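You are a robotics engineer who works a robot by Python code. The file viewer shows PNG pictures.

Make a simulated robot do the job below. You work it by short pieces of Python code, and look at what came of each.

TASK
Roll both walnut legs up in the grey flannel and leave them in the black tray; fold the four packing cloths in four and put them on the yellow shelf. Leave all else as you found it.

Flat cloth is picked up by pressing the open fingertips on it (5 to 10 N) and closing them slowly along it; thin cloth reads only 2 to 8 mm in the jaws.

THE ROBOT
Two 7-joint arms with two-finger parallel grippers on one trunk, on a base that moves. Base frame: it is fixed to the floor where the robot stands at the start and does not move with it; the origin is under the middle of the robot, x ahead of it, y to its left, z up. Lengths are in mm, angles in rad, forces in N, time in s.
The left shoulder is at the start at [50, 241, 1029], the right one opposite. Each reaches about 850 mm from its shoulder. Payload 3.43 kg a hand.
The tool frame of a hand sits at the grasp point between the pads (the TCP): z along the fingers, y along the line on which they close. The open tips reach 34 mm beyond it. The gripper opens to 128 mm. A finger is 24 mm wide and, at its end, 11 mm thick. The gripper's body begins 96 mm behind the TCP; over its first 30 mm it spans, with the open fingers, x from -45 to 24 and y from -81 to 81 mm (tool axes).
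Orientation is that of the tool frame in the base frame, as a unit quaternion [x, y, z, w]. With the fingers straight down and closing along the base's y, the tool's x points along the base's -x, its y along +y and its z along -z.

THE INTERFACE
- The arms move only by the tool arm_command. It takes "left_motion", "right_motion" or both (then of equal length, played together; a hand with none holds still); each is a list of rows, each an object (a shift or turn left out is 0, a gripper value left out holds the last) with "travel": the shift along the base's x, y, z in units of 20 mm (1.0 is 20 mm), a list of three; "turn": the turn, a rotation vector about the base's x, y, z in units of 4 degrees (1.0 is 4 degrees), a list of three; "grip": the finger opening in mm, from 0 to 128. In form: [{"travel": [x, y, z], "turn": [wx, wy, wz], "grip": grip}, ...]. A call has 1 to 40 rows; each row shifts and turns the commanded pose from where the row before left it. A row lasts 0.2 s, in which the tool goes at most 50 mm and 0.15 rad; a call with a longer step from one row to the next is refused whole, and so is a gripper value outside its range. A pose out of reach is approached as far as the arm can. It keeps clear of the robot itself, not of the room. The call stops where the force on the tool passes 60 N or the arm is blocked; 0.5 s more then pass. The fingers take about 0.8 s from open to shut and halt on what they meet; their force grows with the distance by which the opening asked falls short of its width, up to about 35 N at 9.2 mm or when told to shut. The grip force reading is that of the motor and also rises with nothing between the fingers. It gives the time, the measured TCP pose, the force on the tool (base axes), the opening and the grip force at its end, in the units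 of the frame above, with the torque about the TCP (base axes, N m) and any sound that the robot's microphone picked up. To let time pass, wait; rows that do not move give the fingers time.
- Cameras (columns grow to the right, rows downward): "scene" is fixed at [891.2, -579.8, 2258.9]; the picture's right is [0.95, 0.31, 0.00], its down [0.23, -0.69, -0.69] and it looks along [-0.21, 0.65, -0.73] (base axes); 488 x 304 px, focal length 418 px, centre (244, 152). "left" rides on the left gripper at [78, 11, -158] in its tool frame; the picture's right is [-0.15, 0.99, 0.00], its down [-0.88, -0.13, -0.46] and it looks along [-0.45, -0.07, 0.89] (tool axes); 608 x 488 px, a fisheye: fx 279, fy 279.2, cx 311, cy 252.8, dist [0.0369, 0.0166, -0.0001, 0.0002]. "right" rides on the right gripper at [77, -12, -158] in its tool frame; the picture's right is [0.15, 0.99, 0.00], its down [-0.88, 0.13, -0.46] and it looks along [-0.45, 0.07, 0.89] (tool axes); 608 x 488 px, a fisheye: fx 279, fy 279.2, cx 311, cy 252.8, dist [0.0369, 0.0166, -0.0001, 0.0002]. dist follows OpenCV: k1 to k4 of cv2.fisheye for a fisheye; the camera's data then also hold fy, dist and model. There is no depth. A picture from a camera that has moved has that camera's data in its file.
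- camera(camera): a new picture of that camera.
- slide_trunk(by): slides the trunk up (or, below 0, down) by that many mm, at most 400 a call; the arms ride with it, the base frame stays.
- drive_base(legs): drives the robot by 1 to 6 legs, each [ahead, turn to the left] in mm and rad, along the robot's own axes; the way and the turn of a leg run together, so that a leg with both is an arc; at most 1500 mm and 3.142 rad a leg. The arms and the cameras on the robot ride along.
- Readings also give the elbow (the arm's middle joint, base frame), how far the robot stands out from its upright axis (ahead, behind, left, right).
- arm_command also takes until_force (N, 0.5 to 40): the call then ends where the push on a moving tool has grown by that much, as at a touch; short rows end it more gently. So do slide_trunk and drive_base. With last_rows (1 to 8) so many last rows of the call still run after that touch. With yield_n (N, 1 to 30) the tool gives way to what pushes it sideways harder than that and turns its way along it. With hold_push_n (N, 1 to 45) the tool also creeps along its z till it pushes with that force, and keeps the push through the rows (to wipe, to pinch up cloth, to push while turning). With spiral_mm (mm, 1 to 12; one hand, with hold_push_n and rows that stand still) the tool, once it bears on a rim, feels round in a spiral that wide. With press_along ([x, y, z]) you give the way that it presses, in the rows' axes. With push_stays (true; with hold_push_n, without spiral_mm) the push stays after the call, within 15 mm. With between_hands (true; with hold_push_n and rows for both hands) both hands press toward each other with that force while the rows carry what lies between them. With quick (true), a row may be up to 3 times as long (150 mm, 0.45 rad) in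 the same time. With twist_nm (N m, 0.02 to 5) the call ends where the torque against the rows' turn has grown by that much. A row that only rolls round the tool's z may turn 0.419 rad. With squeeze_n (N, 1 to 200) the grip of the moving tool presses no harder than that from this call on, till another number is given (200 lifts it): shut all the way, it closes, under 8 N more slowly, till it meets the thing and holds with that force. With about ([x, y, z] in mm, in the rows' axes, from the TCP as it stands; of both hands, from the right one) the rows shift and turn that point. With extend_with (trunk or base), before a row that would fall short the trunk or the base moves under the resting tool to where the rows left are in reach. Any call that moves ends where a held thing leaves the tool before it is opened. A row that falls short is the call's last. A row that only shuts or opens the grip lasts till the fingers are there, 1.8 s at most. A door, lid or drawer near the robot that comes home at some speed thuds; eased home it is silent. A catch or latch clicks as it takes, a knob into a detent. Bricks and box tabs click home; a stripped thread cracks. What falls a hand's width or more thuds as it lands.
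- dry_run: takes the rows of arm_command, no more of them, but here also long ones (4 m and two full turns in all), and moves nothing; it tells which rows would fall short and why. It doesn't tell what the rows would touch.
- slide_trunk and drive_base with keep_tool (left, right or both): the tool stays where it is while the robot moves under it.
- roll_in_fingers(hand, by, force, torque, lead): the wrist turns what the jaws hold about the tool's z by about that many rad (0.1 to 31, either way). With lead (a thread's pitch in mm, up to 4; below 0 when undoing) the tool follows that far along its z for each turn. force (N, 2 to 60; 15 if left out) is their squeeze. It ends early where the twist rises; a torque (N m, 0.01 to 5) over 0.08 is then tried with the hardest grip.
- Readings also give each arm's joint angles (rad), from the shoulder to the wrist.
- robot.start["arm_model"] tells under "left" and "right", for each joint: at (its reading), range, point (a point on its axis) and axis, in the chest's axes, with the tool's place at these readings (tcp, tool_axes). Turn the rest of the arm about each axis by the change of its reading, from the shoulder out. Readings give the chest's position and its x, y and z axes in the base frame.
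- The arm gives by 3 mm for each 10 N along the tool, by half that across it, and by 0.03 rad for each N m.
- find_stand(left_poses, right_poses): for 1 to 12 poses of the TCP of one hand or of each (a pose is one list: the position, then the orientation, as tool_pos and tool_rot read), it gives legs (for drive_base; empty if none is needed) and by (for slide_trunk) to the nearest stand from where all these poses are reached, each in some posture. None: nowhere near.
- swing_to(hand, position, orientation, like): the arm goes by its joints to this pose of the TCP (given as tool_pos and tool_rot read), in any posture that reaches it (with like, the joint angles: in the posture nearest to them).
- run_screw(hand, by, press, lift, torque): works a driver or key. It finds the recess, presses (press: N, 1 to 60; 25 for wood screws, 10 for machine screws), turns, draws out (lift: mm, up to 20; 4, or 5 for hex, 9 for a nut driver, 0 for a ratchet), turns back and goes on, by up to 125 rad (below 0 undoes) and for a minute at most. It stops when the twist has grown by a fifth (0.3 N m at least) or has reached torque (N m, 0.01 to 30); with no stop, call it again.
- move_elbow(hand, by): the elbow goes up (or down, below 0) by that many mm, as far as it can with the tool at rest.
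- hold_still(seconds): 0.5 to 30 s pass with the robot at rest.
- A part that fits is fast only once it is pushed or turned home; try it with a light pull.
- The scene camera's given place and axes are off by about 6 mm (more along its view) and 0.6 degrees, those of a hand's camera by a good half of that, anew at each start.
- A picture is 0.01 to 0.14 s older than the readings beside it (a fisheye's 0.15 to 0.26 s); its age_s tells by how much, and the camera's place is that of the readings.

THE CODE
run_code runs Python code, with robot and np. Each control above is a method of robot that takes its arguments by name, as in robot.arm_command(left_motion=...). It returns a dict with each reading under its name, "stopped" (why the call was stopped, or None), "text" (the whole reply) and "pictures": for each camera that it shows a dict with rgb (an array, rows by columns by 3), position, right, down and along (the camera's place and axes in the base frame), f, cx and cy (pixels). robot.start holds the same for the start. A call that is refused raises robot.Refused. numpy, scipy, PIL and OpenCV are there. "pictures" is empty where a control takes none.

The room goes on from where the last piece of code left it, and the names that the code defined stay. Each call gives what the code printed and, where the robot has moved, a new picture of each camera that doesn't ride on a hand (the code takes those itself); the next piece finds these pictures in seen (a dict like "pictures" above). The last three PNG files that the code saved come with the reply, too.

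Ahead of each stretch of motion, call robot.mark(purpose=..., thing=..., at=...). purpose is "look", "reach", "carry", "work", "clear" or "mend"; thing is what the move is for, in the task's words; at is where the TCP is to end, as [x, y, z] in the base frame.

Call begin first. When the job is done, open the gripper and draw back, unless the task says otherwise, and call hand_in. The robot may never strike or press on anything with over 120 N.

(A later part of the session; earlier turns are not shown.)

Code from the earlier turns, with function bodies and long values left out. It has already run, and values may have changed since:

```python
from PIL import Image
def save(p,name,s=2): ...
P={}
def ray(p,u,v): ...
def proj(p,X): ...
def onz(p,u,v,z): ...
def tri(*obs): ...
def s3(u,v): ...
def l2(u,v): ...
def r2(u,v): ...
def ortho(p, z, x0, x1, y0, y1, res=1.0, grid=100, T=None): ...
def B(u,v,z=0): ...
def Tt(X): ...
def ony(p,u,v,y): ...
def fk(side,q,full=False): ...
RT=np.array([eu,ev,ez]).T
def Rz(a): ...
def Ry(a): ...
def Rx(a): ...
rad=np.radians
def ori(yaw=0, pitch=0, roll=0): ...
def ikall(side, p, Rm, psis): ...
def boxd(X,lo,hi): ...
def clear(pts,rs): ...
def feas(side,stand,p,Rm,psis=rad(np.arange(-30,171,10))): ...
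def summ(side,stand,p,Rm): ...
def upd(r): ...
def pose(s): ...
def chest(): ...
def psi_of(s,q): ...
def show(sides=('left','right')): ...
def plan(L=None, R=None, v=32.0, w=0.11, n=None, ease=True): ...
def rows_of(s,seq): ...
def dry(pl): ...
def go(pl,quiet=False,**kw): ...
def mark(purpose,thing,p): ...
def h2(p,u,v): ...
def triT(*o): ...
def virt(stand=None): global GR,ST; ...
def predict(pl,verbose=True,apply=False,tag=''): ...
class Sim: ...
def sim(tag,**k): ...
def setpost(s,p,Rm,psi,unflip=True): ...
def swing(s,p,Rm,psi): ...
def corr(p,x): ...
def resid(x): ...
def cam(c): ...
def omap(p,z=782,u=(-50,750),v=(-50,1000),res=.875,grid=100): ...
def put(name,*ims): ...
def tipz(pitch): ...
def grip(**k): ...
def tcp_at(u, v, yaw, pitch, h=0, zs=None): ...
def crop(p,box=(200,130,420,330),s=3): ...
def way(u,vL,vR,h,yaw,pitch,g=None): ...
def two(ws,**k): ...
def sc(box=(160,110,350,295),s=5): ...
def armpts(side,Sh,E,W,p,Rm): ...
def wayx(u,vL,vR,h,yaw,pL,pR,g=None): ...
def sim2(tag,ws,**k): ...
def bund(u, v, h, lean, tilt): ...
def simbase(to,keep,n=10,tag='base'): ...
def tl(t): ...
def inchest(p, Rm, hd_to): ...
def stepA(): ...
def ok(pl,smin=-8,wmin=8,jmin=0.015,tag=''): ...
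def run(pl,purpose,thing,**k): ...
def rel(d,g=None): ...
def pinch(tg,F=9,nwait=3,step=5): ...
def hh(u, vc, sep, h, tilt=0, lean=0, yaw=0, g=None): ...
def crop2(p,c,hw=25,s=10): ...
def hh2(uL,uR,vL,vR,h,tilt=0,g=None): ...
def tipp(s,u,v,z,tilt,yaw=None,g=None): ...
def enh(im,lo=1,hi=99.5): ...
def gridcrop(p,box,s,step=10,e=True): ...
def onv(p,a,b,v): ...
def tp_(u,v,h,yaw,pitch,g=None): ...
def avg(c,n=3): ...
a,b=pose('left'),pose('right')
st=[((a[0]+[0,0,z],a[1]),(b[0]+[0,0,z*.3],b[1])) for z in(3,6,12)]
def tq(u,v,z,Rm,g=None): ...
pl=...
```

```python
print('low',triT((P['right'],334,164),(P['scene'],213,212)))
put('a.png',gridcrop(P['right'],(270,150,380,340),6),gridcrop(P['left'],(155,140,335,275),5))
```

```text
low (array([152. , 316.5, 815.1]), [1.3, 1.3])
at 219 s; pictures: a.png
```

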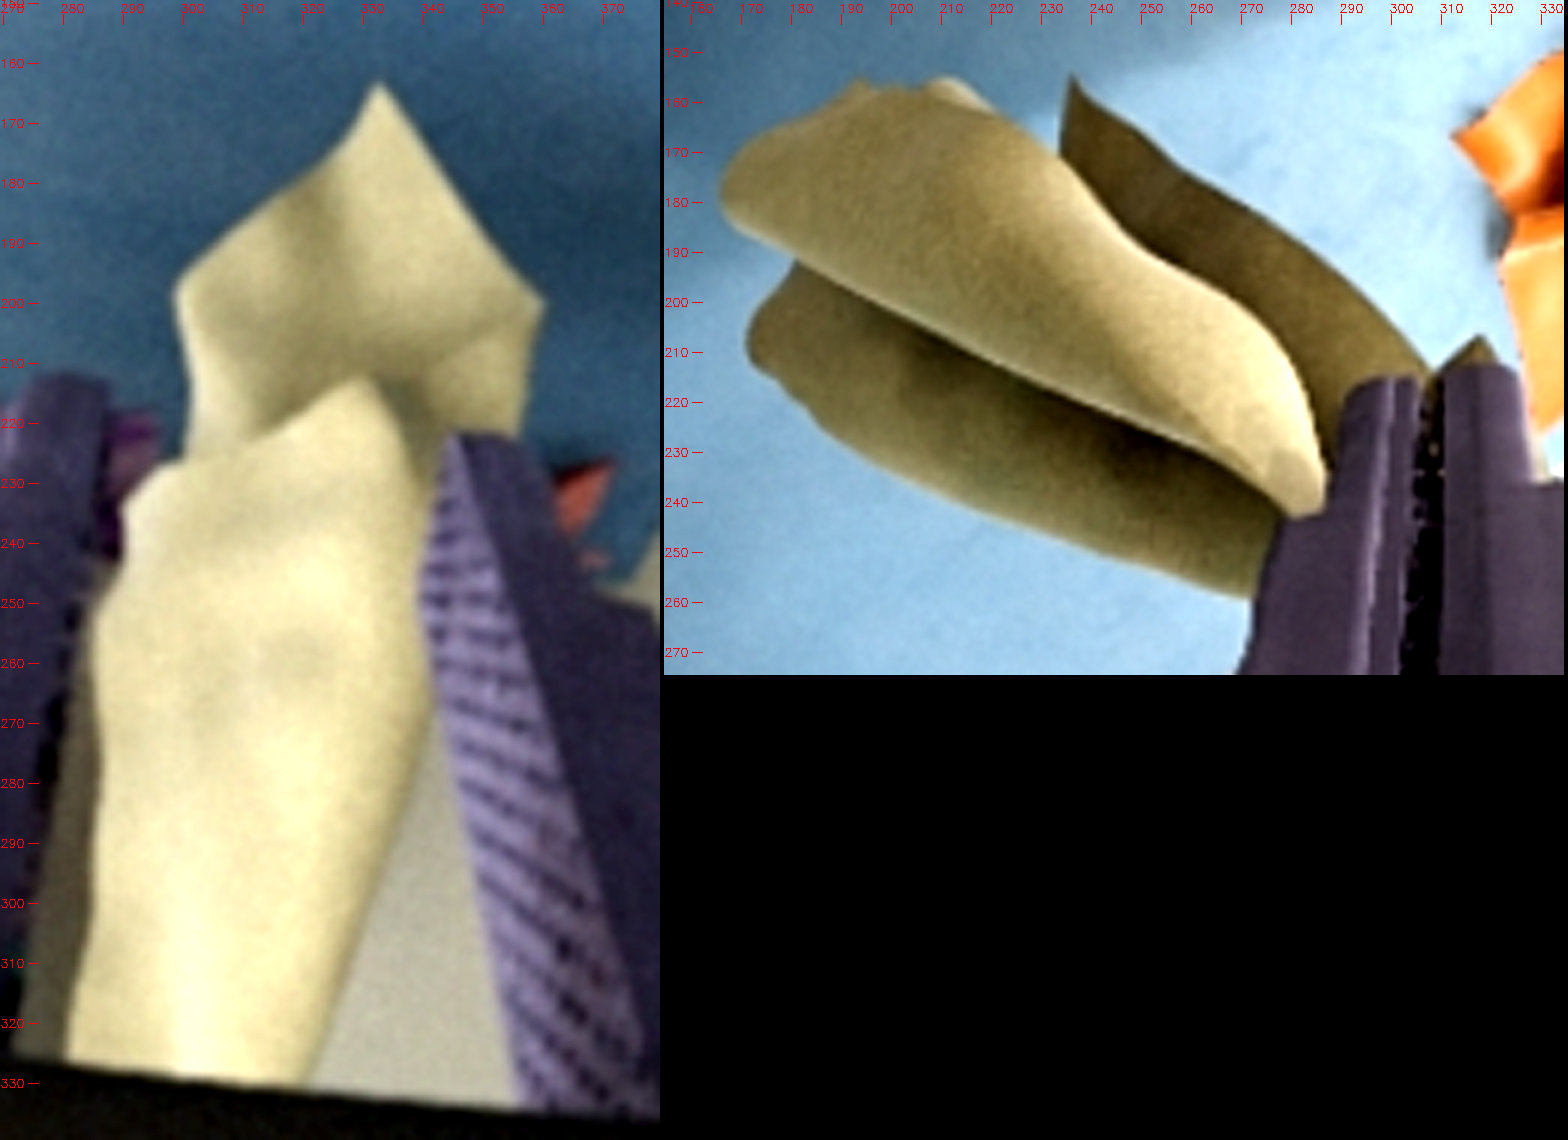

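```python
tipL=pose('left')[0]+34*pose('left')[1][:,2];print(tipL)
def atdist(p,a,b,c,L):
    o,d=ray(p,a,b);o=Tt(o);d=RT.T@d;bb=d@(o-c);t=-bb+np.sqrt(bb*bb-((o-c)@(o-c)-L*L));return o+t*d
for L_ in(205,220,235):
    X=atdist(P['left'],236.5,154,tipL,L_);print('dark',X.round(),proj(P['scene'],B(*X)).round(),proj(P['right'],B(*X)).round())
for a,b in[((329,212),(209.5,203)),((296,228),(222,193)),((291,234),(222.5,191)),((285,252),(226,185)),((297,198),(224.5,200)),((359,200),(201,203))]:
    X,e=triT((P['right'],*a),(P['scene'],*b));print(a,X,e,round(np.linalg.norm(X-tipL)),proj(P['left'],B(*X)).round())
```

```text
[ 175.38577064  359.43785511 1125.21111524]
dark [208. 366. 923.] [225. 186.] [294. 234.]
dark [213. 361. 908.] [226. 189.] [292. 225.]
dark [218. 356. 894.] [227. 192.] [290. 216.]
(329, 212) [147.1 293.6 908.7] [3.2, 3.2] 228 [210. 216.]
(296, 228) [197.7 327.7 924.8] [1.9, 1.9] 204 [238. 182.]
(291, 234) [202.2 328.6 935.2] [4.1, 4.1] 194 [244. 182.]
(285, 252) [213.8 339.8 960.2] [0.2, 0.2] 171 [258. 176.]
(297, 198) [204.7 331.3 873. ] [0.5, 0.5] 255 [228. 170.]
(359, 200) [107.6 324.2 872. ] [0.2, 0.2] 264 [172. 202.]
at 219 s; pictures: none, as the robot has not moved
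```

```python
def oL(t,l,y=-90):return Ry(-rad(t))@ori(y,l)
pl=plan(L=[tq(222,255,1118,oL(36,14)),tq(222,235,1088,oL(34,14)),tq(175,320,985,oL(22,12)),tq(125,410,880,oL(8,10)),tq(98,462,815,oL(0,10))],
        R=[tq(150,100,985,ori(70,40)),tq(155,80,975,ori(60,35)),tq(170,100,960,ori(50,28)),tq(190,160,930,ori(40,22)),tq(205,220,895,ori(30,18),34)],v=[28,20,24,24,20])
run(pl,'mend','cream packing cloth')
put('a.png',avg('left')['rgb'],avg('right')['rgb']);put('b.png',omap(P['left'],795,(50,330),(160,500),.5,20),omap(P['right'],795,(50,330),(160,500),.5,20));put('c.png',omap(avg('scene'),795,(50,330),(160,500),.5,20))
```

```text
n24 L w64 s89 t145 b66 j4:0.16 e0 D361 psi94 | R w630 s98 t221 b107 j4:0.38 e0 D393 psi71 | gap158
 dry: every row is in reach
t 225.5 stopped None chest [-258.  306. 1232.] hd -6.1 out [500.0, 280.0, 560.0, 430.0]
  left [ 97.8 468.1 846.1] z [ 0.   -0.18 -0.98] y [1.   0.01 0.  ] w 1.8 gf 8.5 F [-0.1 -0.4 -2.1] elb [   3.  781. 1168.] psi 94 q [ 1.21  1.05 -1.73  2.17  1.19 -1.13 -0.28]
  right [195.6 215.3 927.3] z [ 0.27  0.15 -0.95] y [-0.5   0.86 -0.  ] w 33.8 gf 0.2 F [-0.  -1.2 -0.2] elb [   9.  -93. 1116.] psi 71 q [ 1.13  0.48 -1.32  1.88  1.01 -1.47  0.68]
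  >> ["left joints allow a turn about the tool's z of: [2.793, -3.316]", "right joints allow a turn about the tool's z of: [3.142, -3.84]", 'stops so far: 2']
at 226 s; pictures: scene, a.png, b.png, c.png
```

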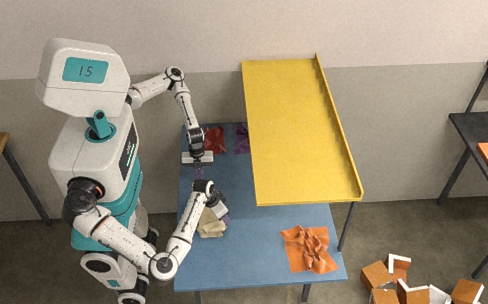

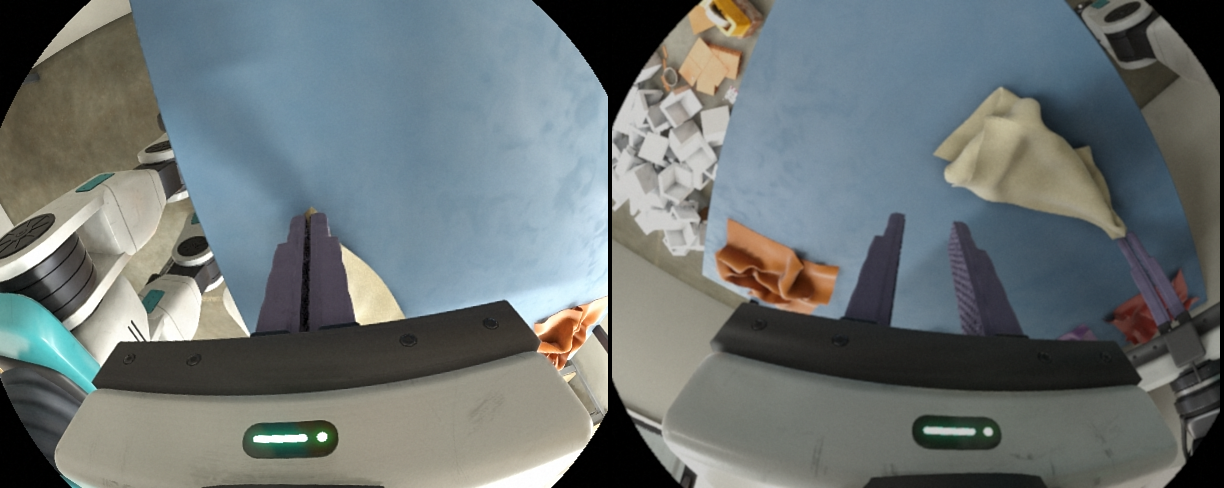

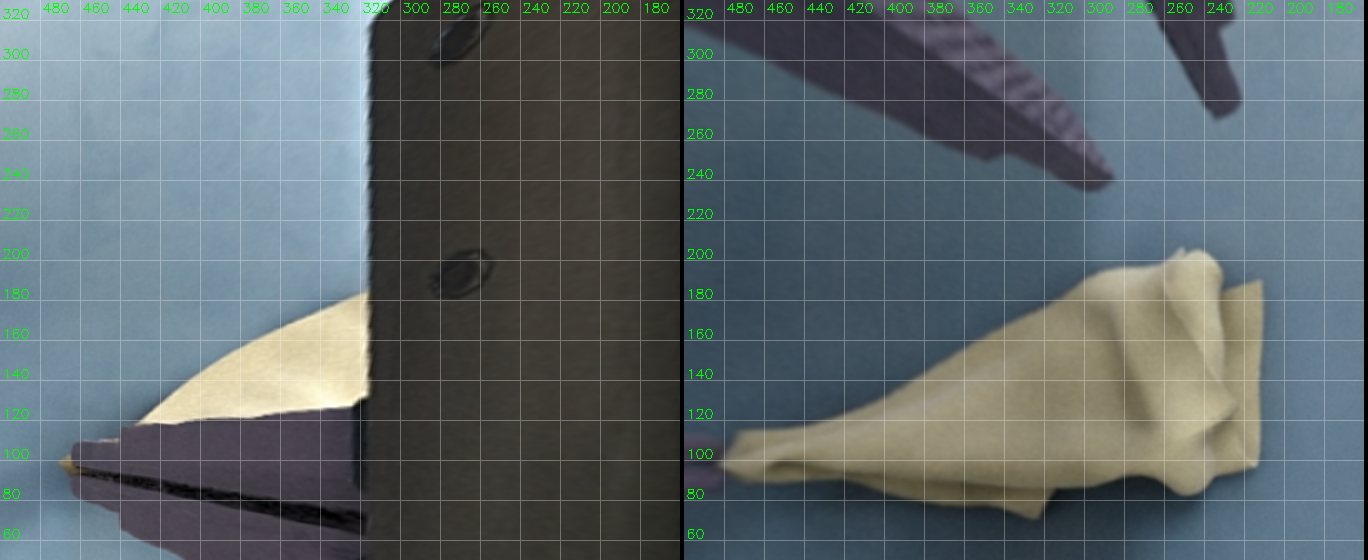

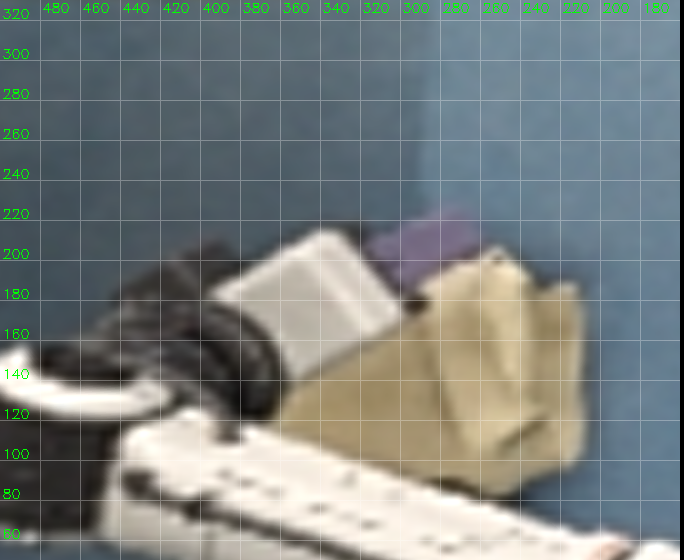

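```python
put('a.png',gridcrop(P['right'],(310,78,520,245),6));put('b.png',gridcrop(P['left'],(290,195,410,335),5),gridcrop(P['scene'],(192,200,234,246),15,5))
```

```text
at 226 s; pictures: a.png, b.png
```

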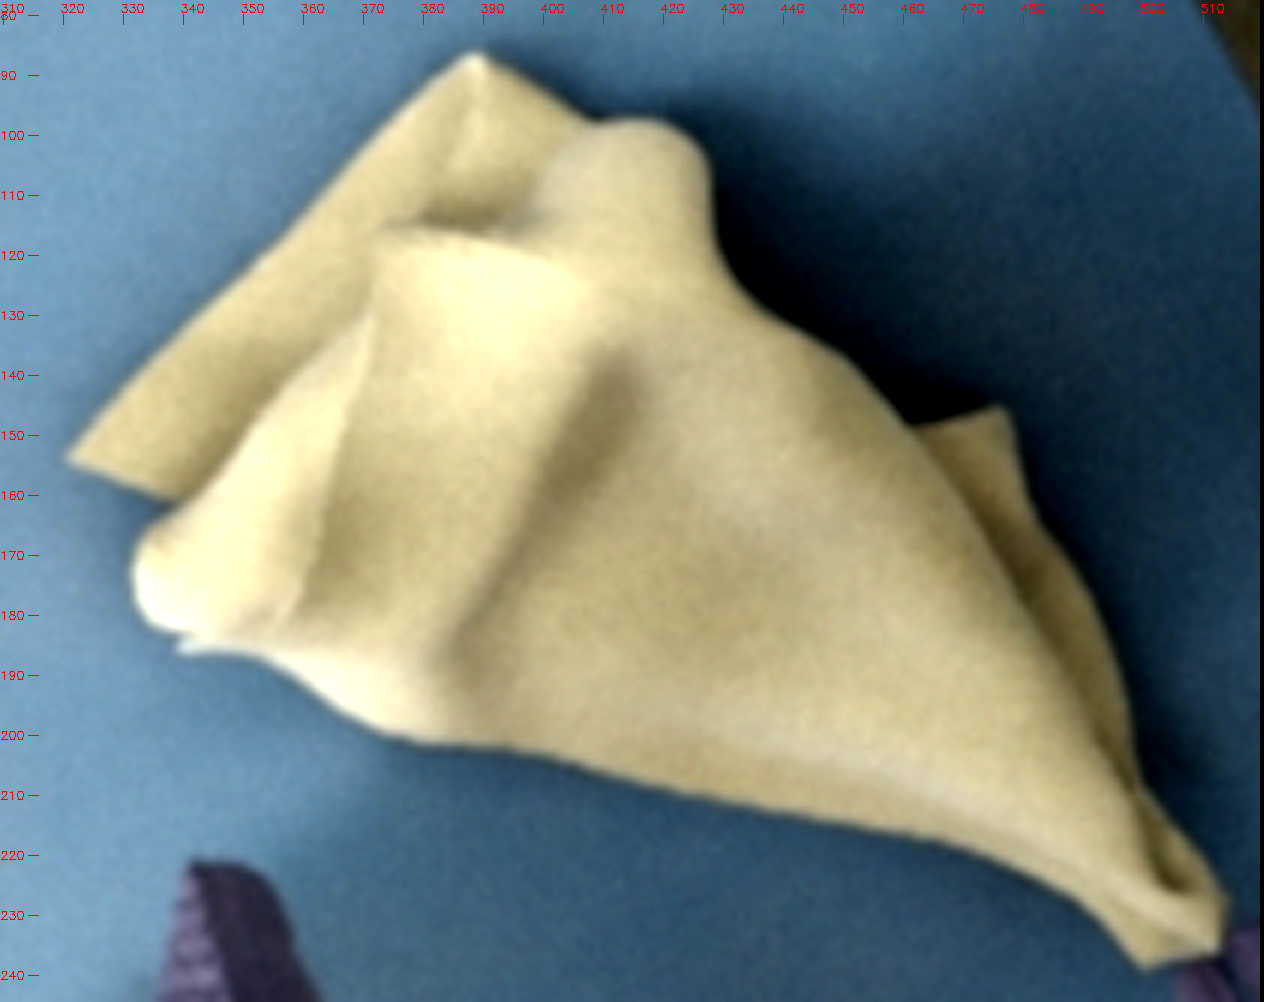

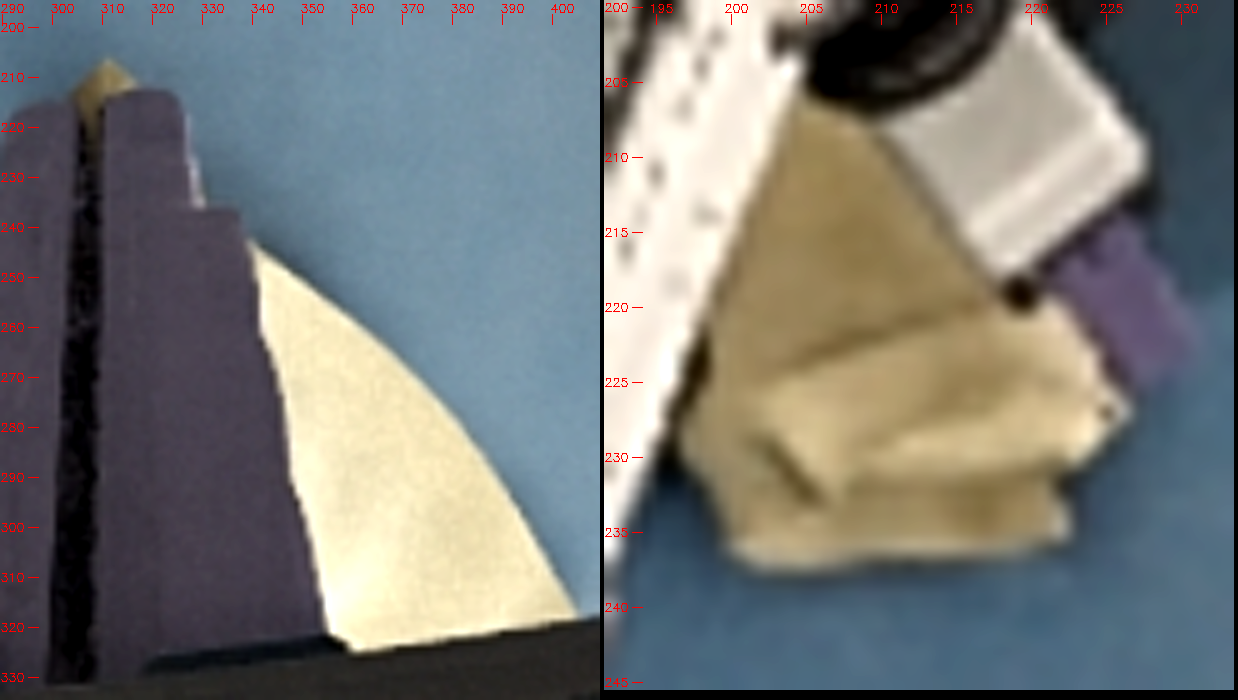

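```python
show()
import inspect
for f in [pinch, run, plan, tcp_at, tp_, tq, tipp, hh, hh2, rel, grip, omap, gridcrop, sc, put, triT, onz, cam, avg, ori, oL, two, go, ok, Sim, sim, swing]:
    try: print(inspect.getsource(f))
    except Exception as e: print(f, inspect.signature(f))
```

```text
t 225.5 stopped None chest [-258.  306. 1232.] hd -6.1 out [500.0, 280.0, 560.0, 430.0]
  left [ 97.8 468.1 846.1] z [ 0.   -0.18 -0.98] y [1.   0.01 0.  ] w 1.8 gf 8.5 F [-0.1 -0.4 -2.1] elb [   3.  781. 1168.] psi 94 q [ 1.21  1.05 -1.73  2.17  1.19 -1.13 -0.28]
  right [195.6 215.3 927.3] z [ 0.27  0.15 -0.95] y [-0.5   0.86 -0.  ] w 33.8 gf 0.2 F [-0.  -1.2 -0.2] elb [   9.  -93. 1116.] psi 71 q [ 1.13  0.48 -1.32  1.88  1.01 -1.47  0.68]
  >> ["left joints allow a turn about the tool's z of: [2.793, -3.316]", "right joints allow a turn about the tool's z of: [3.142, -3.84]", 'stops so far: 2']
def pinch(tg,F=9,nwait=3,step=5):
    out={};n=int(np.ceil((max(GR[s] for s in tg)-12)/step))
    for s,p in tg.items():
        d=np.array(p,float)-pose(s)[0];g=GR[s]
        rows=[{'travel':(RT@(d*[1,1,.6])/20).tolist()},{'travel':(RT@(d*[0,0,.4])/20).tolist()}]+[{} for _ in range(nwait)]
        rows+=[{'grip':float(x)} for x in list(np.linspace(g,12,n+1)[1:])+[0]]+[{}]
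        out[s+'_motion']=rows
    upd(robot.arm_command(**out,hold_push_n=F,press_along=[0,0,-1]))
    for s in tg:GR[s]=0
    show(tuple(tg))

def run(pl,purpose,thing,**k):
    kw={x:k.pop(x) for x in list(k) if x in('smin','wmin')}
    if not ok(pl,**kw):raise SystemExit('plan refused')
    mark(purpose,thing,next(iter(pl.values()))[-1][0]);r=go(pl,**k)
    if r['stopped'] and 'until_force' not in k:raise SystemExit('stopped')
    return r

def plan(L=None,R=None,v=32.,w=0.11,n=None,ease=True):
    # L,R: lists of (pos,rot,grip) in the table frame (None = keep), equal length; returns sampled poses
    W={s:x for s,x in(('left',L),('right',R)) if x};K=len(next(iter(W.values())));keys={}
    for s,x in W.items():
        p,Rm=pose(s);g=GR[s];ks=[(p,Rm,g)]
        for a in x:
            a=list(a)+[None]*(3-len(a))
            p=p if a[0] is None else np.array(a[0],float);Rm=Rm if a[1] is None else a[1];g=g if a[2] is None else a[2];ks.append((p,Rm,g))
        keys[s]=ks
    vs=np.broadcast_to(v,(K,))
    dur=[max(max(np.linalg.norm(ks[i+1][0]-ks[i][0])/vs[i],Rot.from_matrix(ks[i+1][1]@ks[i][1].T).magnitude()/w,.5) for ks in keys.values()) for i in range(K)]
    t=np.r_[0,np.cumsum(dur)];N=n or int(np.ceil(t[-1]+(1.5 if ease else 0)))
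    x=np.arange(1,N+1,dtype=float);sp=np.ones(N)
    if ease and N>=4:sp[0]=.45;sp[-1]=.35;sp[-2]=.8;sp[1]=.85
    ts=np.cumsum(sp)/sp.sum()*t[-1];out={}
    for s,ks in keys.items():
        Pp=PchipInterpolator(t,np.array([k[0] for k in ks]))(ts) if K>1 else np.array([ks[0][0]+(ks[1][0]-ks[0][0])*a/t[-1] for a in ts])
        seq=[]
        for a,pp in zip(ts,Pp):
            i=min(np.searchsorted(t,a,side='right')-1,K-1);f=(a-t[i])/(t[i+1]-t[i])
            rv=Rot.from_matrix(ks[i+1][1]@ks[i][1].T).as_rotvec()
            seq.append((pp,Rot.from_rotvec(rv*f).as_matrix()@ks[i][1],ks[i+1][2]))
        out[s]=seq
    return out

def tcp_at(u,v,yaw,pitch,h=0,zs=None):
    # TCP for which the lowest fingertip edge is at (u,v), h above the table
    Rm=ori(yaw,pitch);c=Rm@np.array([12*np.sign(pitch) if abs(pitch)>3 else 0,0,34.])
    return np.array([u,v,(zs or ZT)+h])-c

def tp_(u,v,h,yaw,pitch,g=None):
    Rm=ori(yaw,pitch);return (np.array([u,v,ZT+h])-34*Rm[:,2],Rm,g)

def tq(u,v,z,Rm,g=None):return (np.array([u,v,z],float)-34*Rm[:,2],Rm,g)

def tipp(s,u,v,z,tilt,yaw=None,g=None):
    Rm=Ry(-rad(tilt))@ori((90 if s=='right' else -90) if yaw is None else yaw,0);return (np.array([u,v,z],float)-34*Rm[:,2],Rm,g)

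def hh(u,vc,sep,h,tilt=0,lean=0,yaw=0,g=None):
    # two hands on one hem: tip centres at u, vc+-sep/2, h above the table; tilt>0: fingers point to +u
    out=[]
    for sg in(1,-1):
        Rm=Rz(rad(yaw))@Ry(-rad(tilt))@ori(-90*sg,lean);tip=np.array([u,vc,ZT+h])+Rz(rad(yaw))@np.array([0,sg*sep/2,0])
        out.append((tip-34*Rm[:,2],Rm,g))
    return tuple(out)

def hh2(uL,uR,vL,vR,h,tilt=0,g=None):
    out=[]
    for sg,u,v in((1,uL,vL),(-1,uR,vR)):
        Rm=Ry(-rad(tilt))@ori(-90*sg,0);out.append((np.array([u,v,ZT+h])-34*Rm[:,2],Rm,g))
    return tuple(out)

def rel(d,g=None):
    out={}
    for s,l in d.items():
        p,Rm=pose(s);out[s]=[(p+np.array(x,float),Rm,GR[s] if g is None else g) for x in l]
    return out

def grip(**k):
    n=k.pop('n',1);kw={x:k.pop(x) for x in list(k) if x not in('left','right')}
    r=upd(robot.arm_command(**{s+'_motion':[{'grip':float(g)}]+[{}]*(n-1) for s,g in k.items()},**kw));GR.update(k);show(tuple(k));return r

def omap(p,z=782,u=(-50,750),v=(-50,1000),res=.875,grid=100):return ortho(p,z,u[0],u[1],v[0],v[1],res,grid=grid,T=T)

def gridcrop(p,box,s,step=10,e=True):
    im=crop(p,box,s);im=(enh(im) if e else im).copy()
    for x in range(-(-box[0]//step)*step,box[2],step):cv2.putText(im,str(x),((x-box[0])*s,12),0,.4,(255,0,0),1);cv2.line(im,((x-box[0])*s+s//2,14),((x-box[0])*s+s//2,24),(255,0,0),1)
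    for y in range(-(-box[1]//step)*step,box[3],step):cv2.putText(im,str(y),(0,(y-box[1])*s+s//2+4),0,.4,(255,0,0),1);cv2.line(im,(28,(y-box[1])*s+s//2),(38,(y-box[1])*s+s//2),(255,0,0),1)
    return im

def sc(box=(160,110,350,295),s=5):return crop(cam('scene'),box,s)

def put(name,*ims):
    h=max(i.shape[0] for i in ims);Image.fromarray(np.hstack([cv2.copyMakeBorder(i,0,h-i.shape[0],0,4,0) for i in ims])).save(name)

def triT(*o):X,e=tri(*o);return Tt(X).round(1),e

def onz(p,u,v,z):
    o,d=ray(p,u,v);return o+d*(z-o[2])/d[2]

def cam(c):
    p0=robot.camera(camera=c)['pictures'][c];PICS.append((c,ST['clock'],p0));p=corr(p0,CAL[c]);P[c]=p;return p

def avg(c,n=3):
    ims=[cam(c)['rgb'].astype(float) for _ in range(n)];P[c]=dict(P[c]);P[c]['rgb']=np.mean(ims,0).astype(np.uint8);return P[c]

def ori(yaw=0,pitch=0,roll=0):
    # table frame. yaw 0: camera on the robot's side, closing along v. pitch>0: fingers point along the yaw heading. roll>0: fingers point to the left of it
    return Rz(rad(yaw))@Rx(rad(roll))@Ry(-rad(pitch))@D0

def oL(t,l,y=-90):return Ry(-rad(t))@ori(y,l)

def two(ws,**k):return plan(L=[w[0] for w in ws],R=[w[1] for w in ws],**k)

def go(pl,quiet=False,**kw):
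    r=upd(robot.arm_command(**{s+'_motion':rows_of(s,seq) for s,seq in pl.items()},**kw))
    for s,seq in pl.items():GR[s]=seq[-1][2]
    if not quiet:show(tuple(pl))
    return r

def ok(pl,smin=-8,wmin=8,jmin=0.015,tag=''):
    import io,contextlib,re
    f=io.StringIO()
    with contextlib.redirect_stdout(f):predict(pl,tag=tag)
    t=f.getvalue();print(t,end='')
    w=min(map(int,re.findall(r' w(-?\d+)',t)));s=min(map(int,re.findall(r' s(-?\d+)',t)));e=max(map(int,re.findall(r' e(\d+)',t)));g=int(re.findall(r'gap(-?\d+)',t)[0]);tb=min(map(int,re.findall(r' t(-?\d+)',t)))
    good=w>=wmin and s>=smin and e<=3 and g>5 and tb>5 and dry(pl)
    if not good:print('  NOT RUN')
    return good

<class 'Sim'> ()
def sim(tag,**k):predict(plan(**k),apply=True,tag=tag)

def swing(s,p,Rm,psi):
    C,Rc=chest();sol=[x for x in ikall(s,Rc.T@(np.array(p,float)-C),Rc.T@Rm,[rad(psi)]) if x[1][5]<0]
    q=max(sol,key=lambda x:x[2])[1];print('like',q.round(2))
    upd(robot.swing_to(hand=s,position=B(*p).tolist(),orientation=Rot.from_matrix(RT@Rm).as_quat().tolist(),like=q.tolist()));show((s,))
at 226 s; pictures: none, as the robot has not moved
```

```python
pr=avg('right');pl_=avg('left');ps=avg('scene')
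put('a.png',crop(pr,(150,60,500,340),3))
put('b.png',crop(ps,(150,90,360,300),5))
put('c.png',crop(pl_,(0,0,608,488),2))
```

```text
at 226 s; pictures: a.png, b.png, c.png
```

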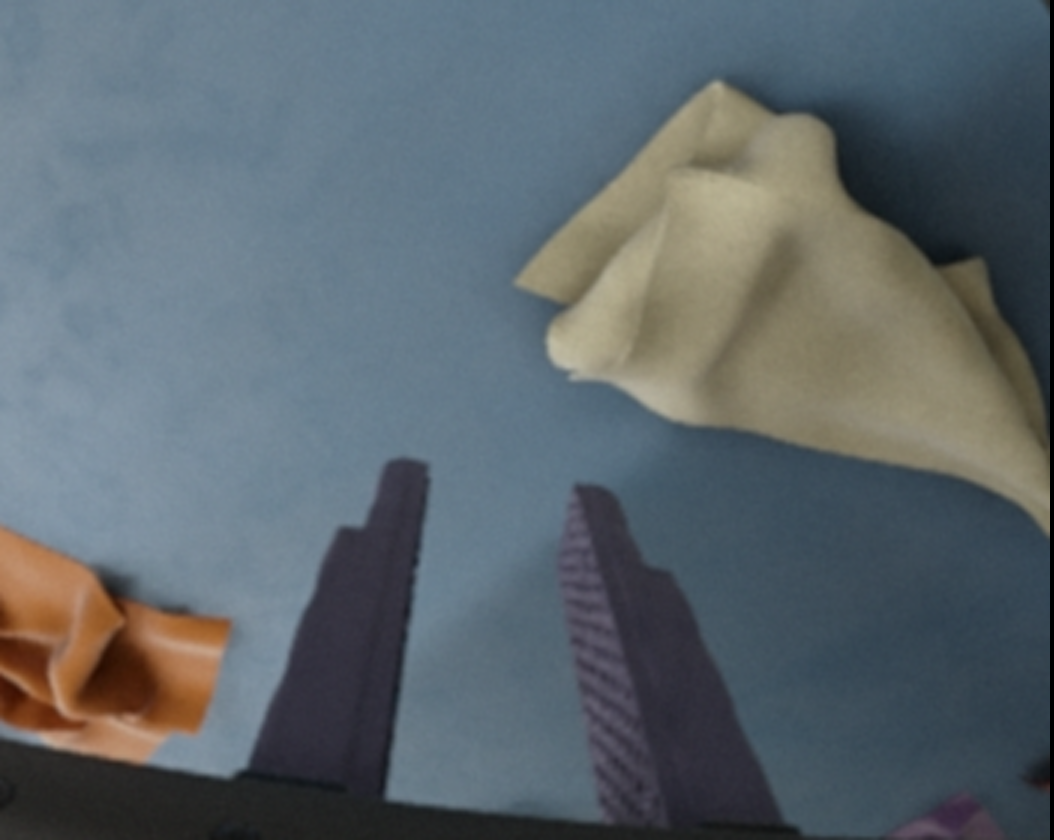

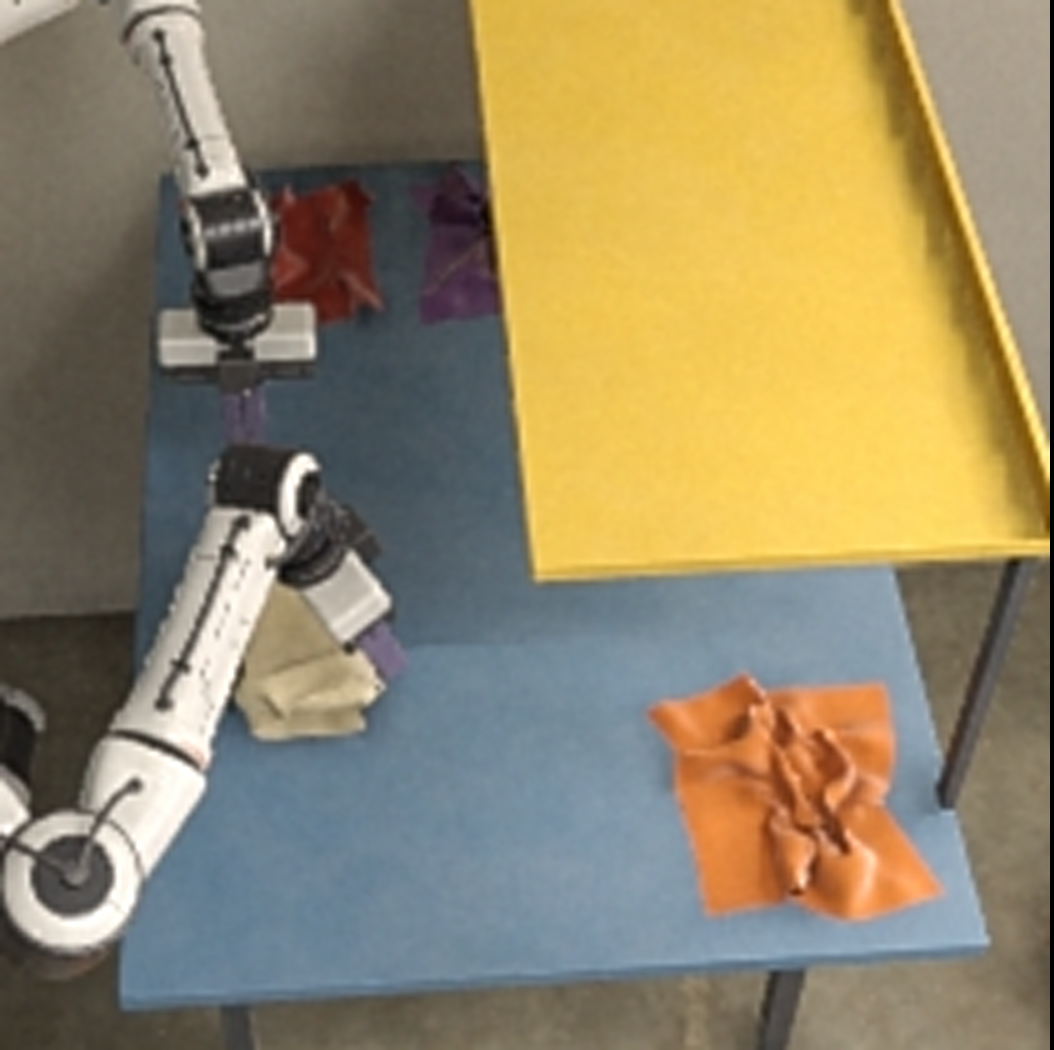

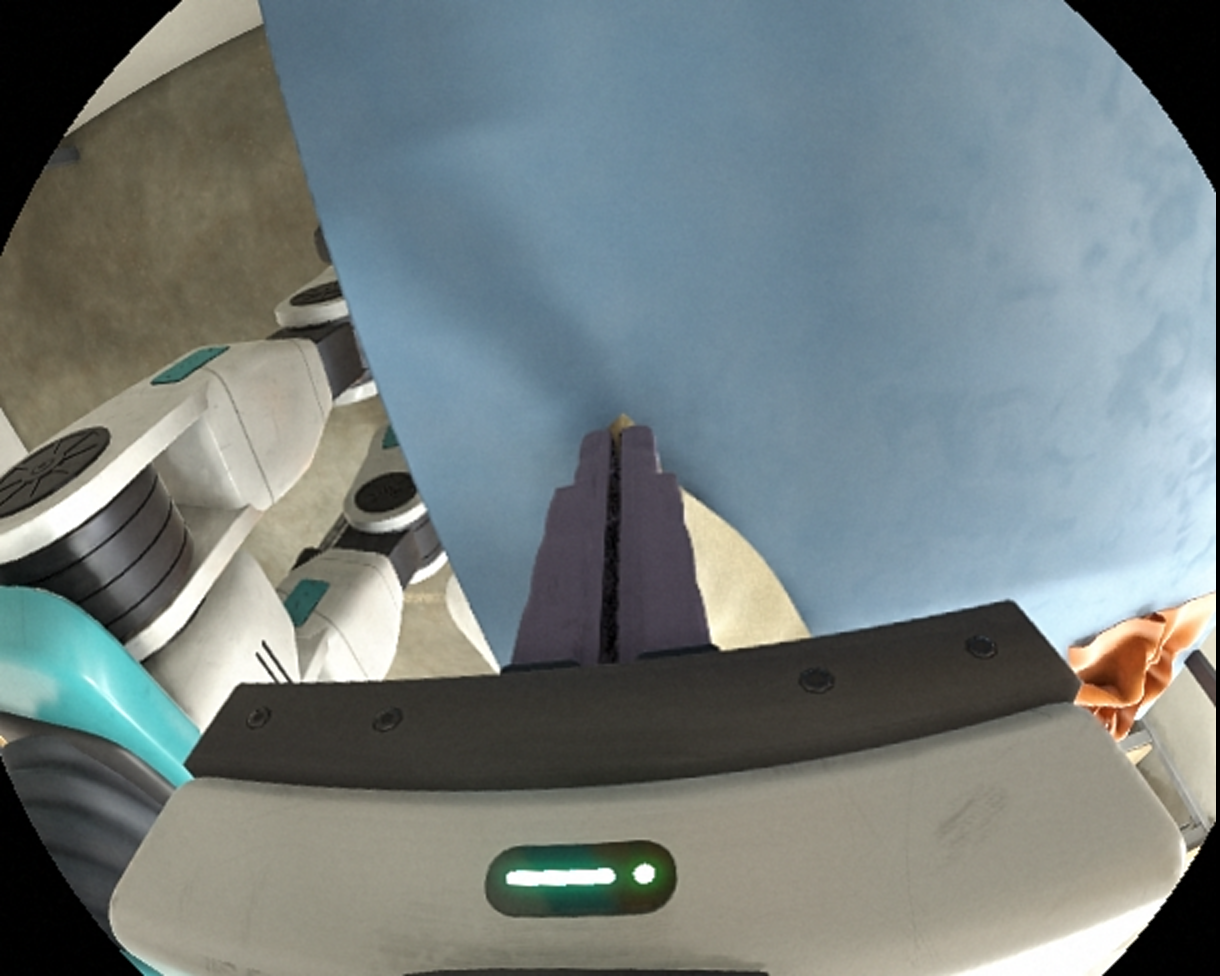

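```python
pr=avg('right',6);ps=avg('scene',8)
put('a.png',gridcrop(pr,(305,75,425,215),8))
put('b.png',gridcrop(ps,(190,200,240,245),20,5))
put('c.png',omap(pr,800,(20,260),(170,500),.3,20))
```

```text
at 226 s; pictures: a.png, b.png, c.png
```

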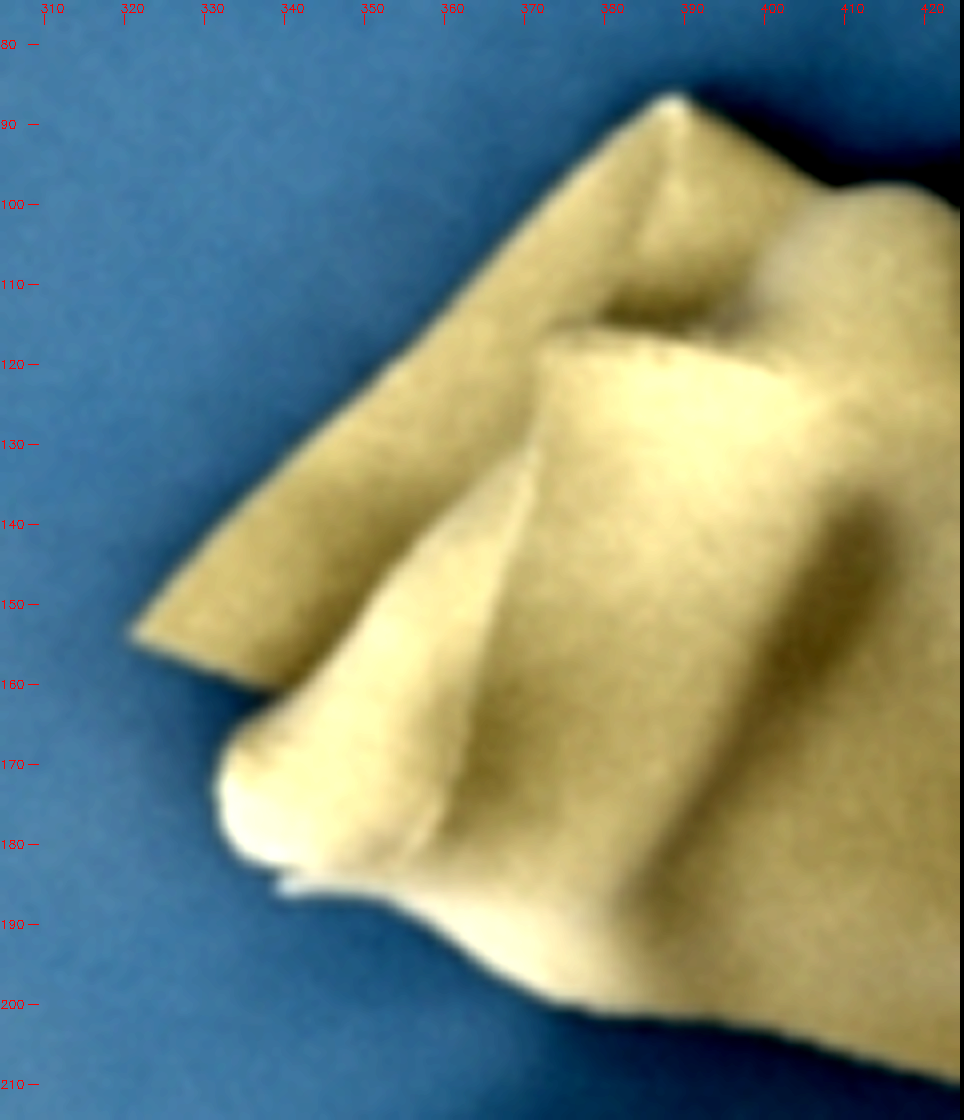

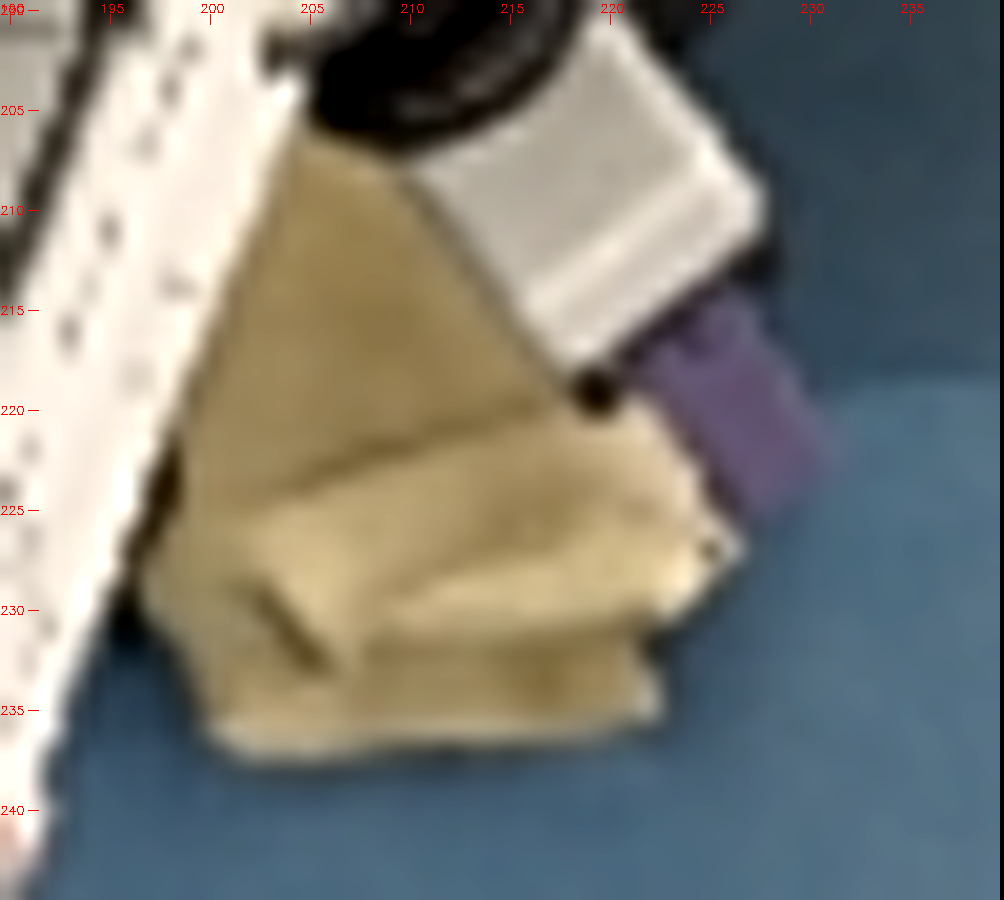

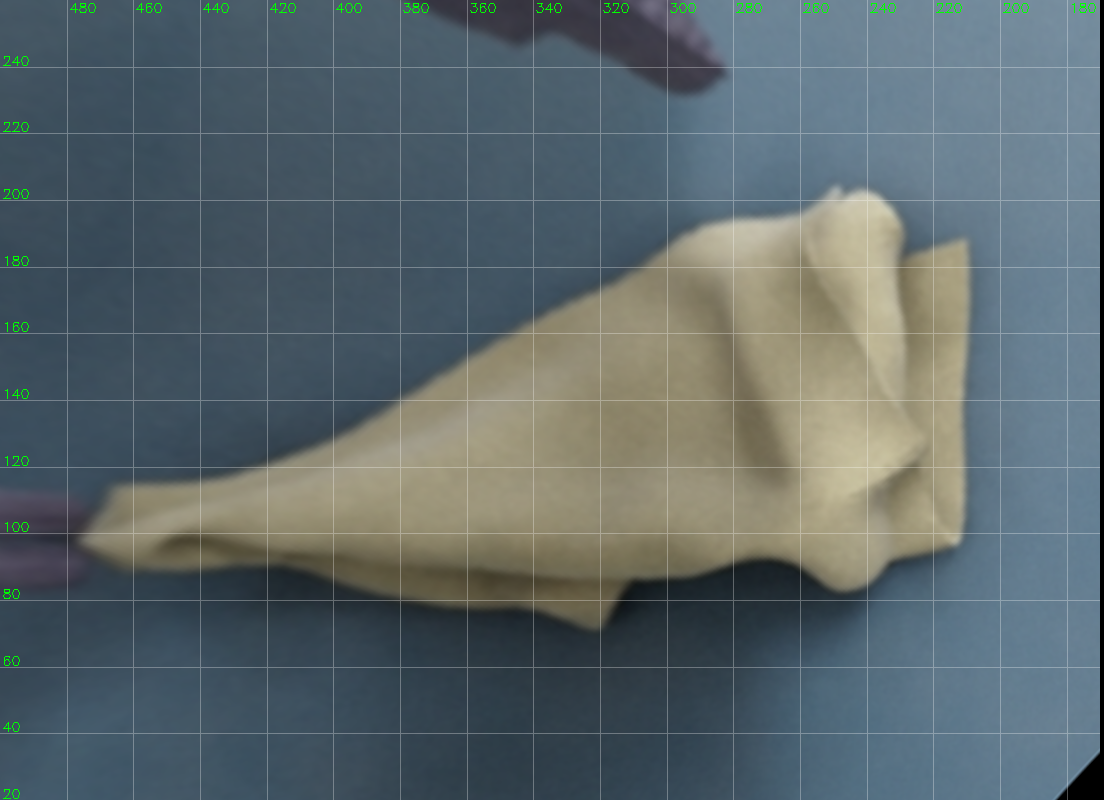

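```python
for a,b in [((339,185.3),(226.4,227)),((321,153.5),(222.6,235.3)),((388.5,86.5),(200.5,236.7)),((372,117),(206,233)),((333,170),(223.5,230)),((375,199.5),(222.3,220)),((414,98),(196.7,228.5)),((357,183),(222,225)),((370,132),(208.5,230))]:
    print(a,b,triT((pr,*a),(ps,*b)))
print(Tt(pr['position']),Tt(ps['position']))
for z in(785,795,805,815,825):
    print(z,[onz(pr,*a,z).round(0)[:2].tolist() for a in[(339,185.3),(357,187),(375,199.5),(395,202),(420,209)]])
```

```text
(339, 185.3) (226.4, 227) (array([205.8, 250. , 796. ]), [0.4, 0.4])
(321, 153.5) (222.6, 235.3) (array([188.7, 211. , 797.4]), [0.2, 0.2])
(388.5, 86.5) (200.5, 236.7) (array([ 98. , 215.5, 790.2]), [0.8, 0.8])
(372, 117) (206, 233) (array([124.3, 215. , 817.8]), [1.6, 1.6])
(333, 170) (223.5, 230) (array([193.1, 230.4, 804.5]), [1.0, 1.0])
(375, 199.5) (222.3, 220) (array([190.9, 288. , 798.1]), [2.7, 2.7])
(414, 98) (196.7, 228.5) (array([ 88.9, 218.2, 848. ]), [0.7, 0.7])
(357, 183) (222, 225) (array([188.6, 259.2, 800.9]), [0.7, 0.7])
(370, 132) (208.5, 230) (array([134.2, 219.4, 830.5]), [0.5, 0.5])
[  95.30767876  138.95401684 1055.3553548 ] [ 210.61875981 -713.35750041 2261.05380851]
785 [[526.0, 315.0], [509.0, 326.0], [497.0, 351.0], [477.0, 365.0], [452.0, 388.0]]
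795 [[524.0, 309.0], [508.0, 320.0], [496.0, 344.0], [476.0, 357.0], [452.0, 380.0]]
805 [[522.0, 304.0], [506.0, 314.0], [495.0, 337.0], [476.0, 350.0], [453.0, 372.0]]
815 [[519.0, 298.0], [504.0, 308.0], [494.0, 330.0], [475.0, 343.0], [453.0, 363.0]]
825 [[517.0, 293.0], [503.0, 302.0], [492.0, 323.0], [475.0, 335.0], [453.0, 355.0]]
at 226 s; pictures: none, as the robot has not moved
```

```python
pA=pr
pl=plan(R=[((186,268,885),ori(88,0),44)])
run(pl,'reach','cream packing cloth')
pr=avg('right',6)
put('a.png',gridcrop(pr,(230,130,420,300),5))
put('c.png',omap(pr,800,(20,260),(170,500),.3,20))
```

```text
n12 R w595 s68 t181 b70 j6:0.46 e0 D481 psi78 | gap132
 dry: every row is in reach
t 228.3 stopped None chest [-258.  306. 1232.] hd -6.1 out [510.0, 280.0, 560.0, 330.0]
  right [186.6 267.5 885.1] z [-0.01  0.   -1.  ] y [-1.    0.04  0.01] w 43.9 gf 0.1 F [ 0.9 -1.1 -0.3] elb [  54.   -2. 1135.] psi 77 q [ 1.25  0.17 -1.5   1.45  1.26 -1.55 -0.36]
  >> ["right joints allow a turn about the tool's z of: [3.665, -2.618]", 'stops so far: 2']
at 228 s; pictures: scene, a.png, c.png
```

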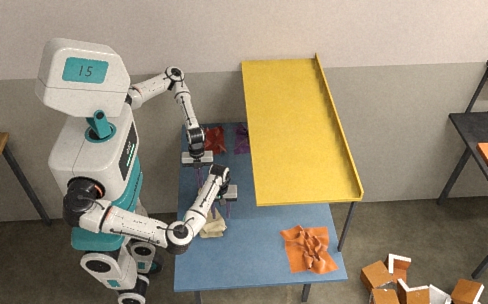

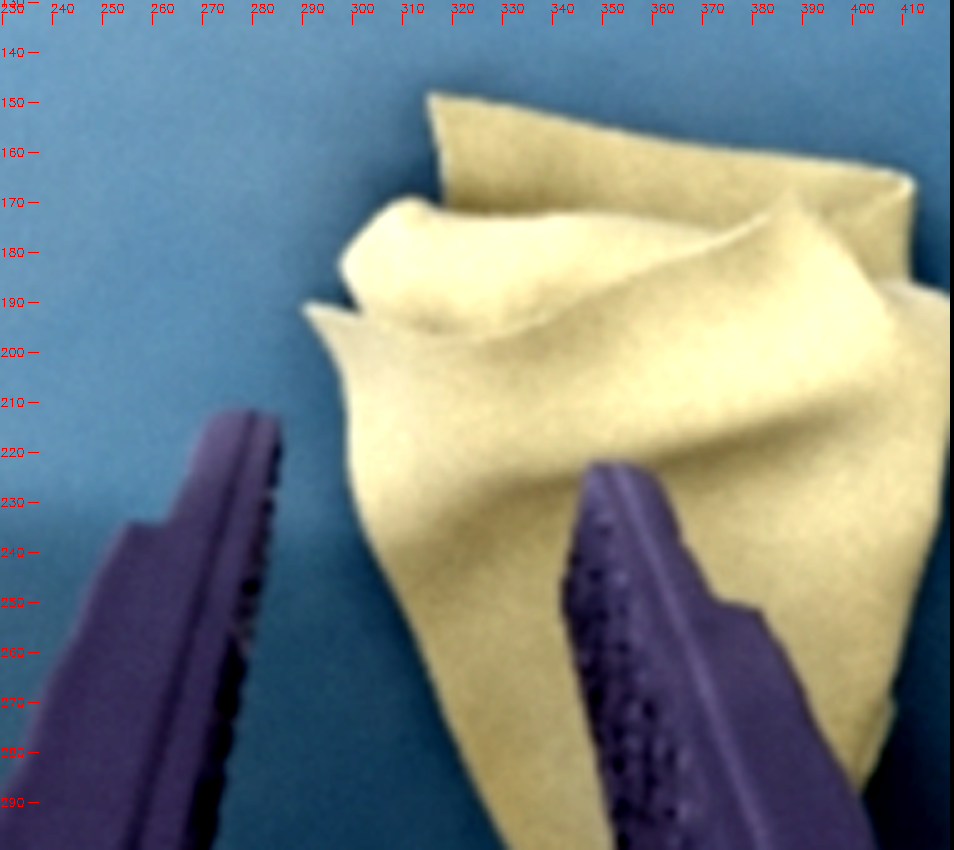

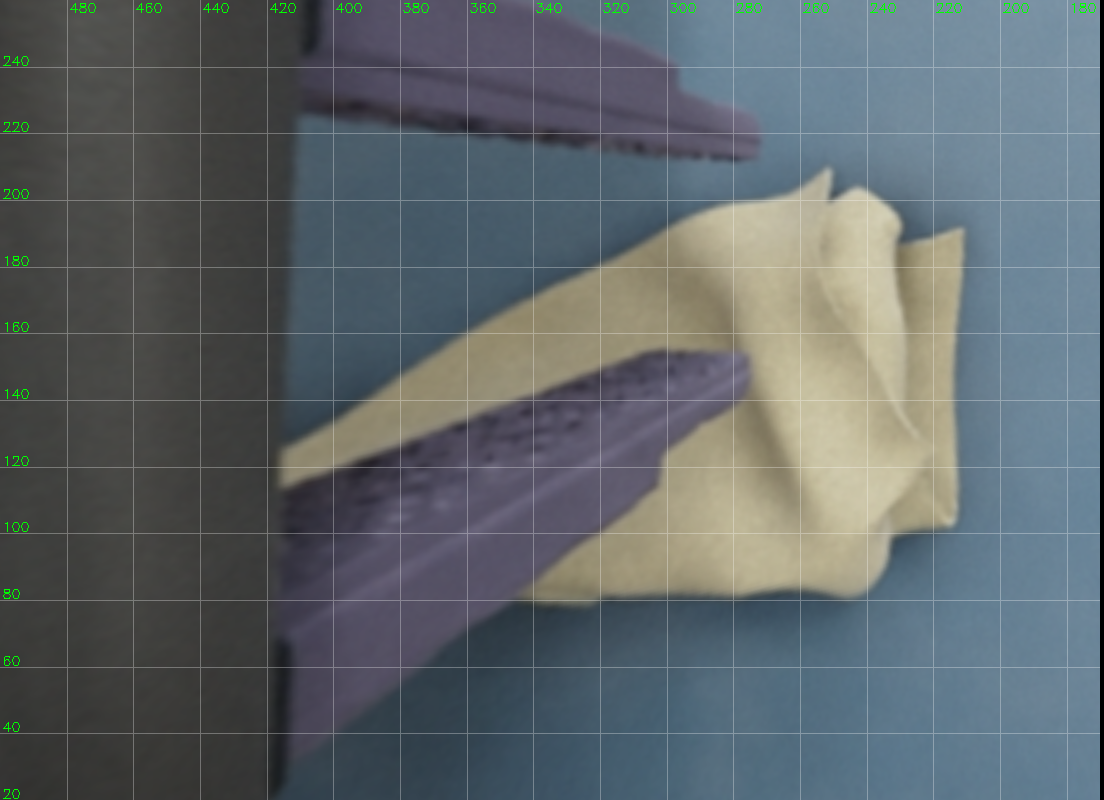

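```python
for a,b in [((338.7,185.5),(290.2,190.2)),((320.5,153.7),(315.2,148.4)),((388.5,86.3),(411.8,165)),((372,117),(387.5,167.5)),((357.5,181),(324,197.5)),((370.5,133),(374,178))]:
    print(a,b,triT((pA,*a),(pr,*b)))
ims=[]
for z in(785,793,801):
    a=omap(pA,z,(140,230),(200,380),.35,20);b=omap(pr,z,(140,230),(200,380),.35,20)
    m=a.copy();m[...,0]=b[...,0];ims.append(m)
Image.fromarray(np.vstack(ims)).resize((1030,1540)).save('a.png')
```

```text
(338.7, 185.5) (290.2, 190.2) (array([210.6, 254.4, 785. ]), [0.2, 0.2])
(320.5, 153.7) (315.2, 148.4) (array([191.4, 212.1, 791.4]), [0.1, 0.1])
(388.5, 86.3) (411.8, 165) (array([ 97.5, 215.5, 786.3]), [0.7, 0.7])
(372, 117) (387.5, 167.5) (array([127.3, 219. , 806.5]), [0.5, 0.5])
(357.5, 181) (324, 197.5) (array([180.3, 249.4, 819.6]), [0.4, 0.4])
(370.5, 133) (374, 178) (array([138.7, 228.8, 808.8]), [0.3, 0.3])
at 228 s; pictures: a.png
```

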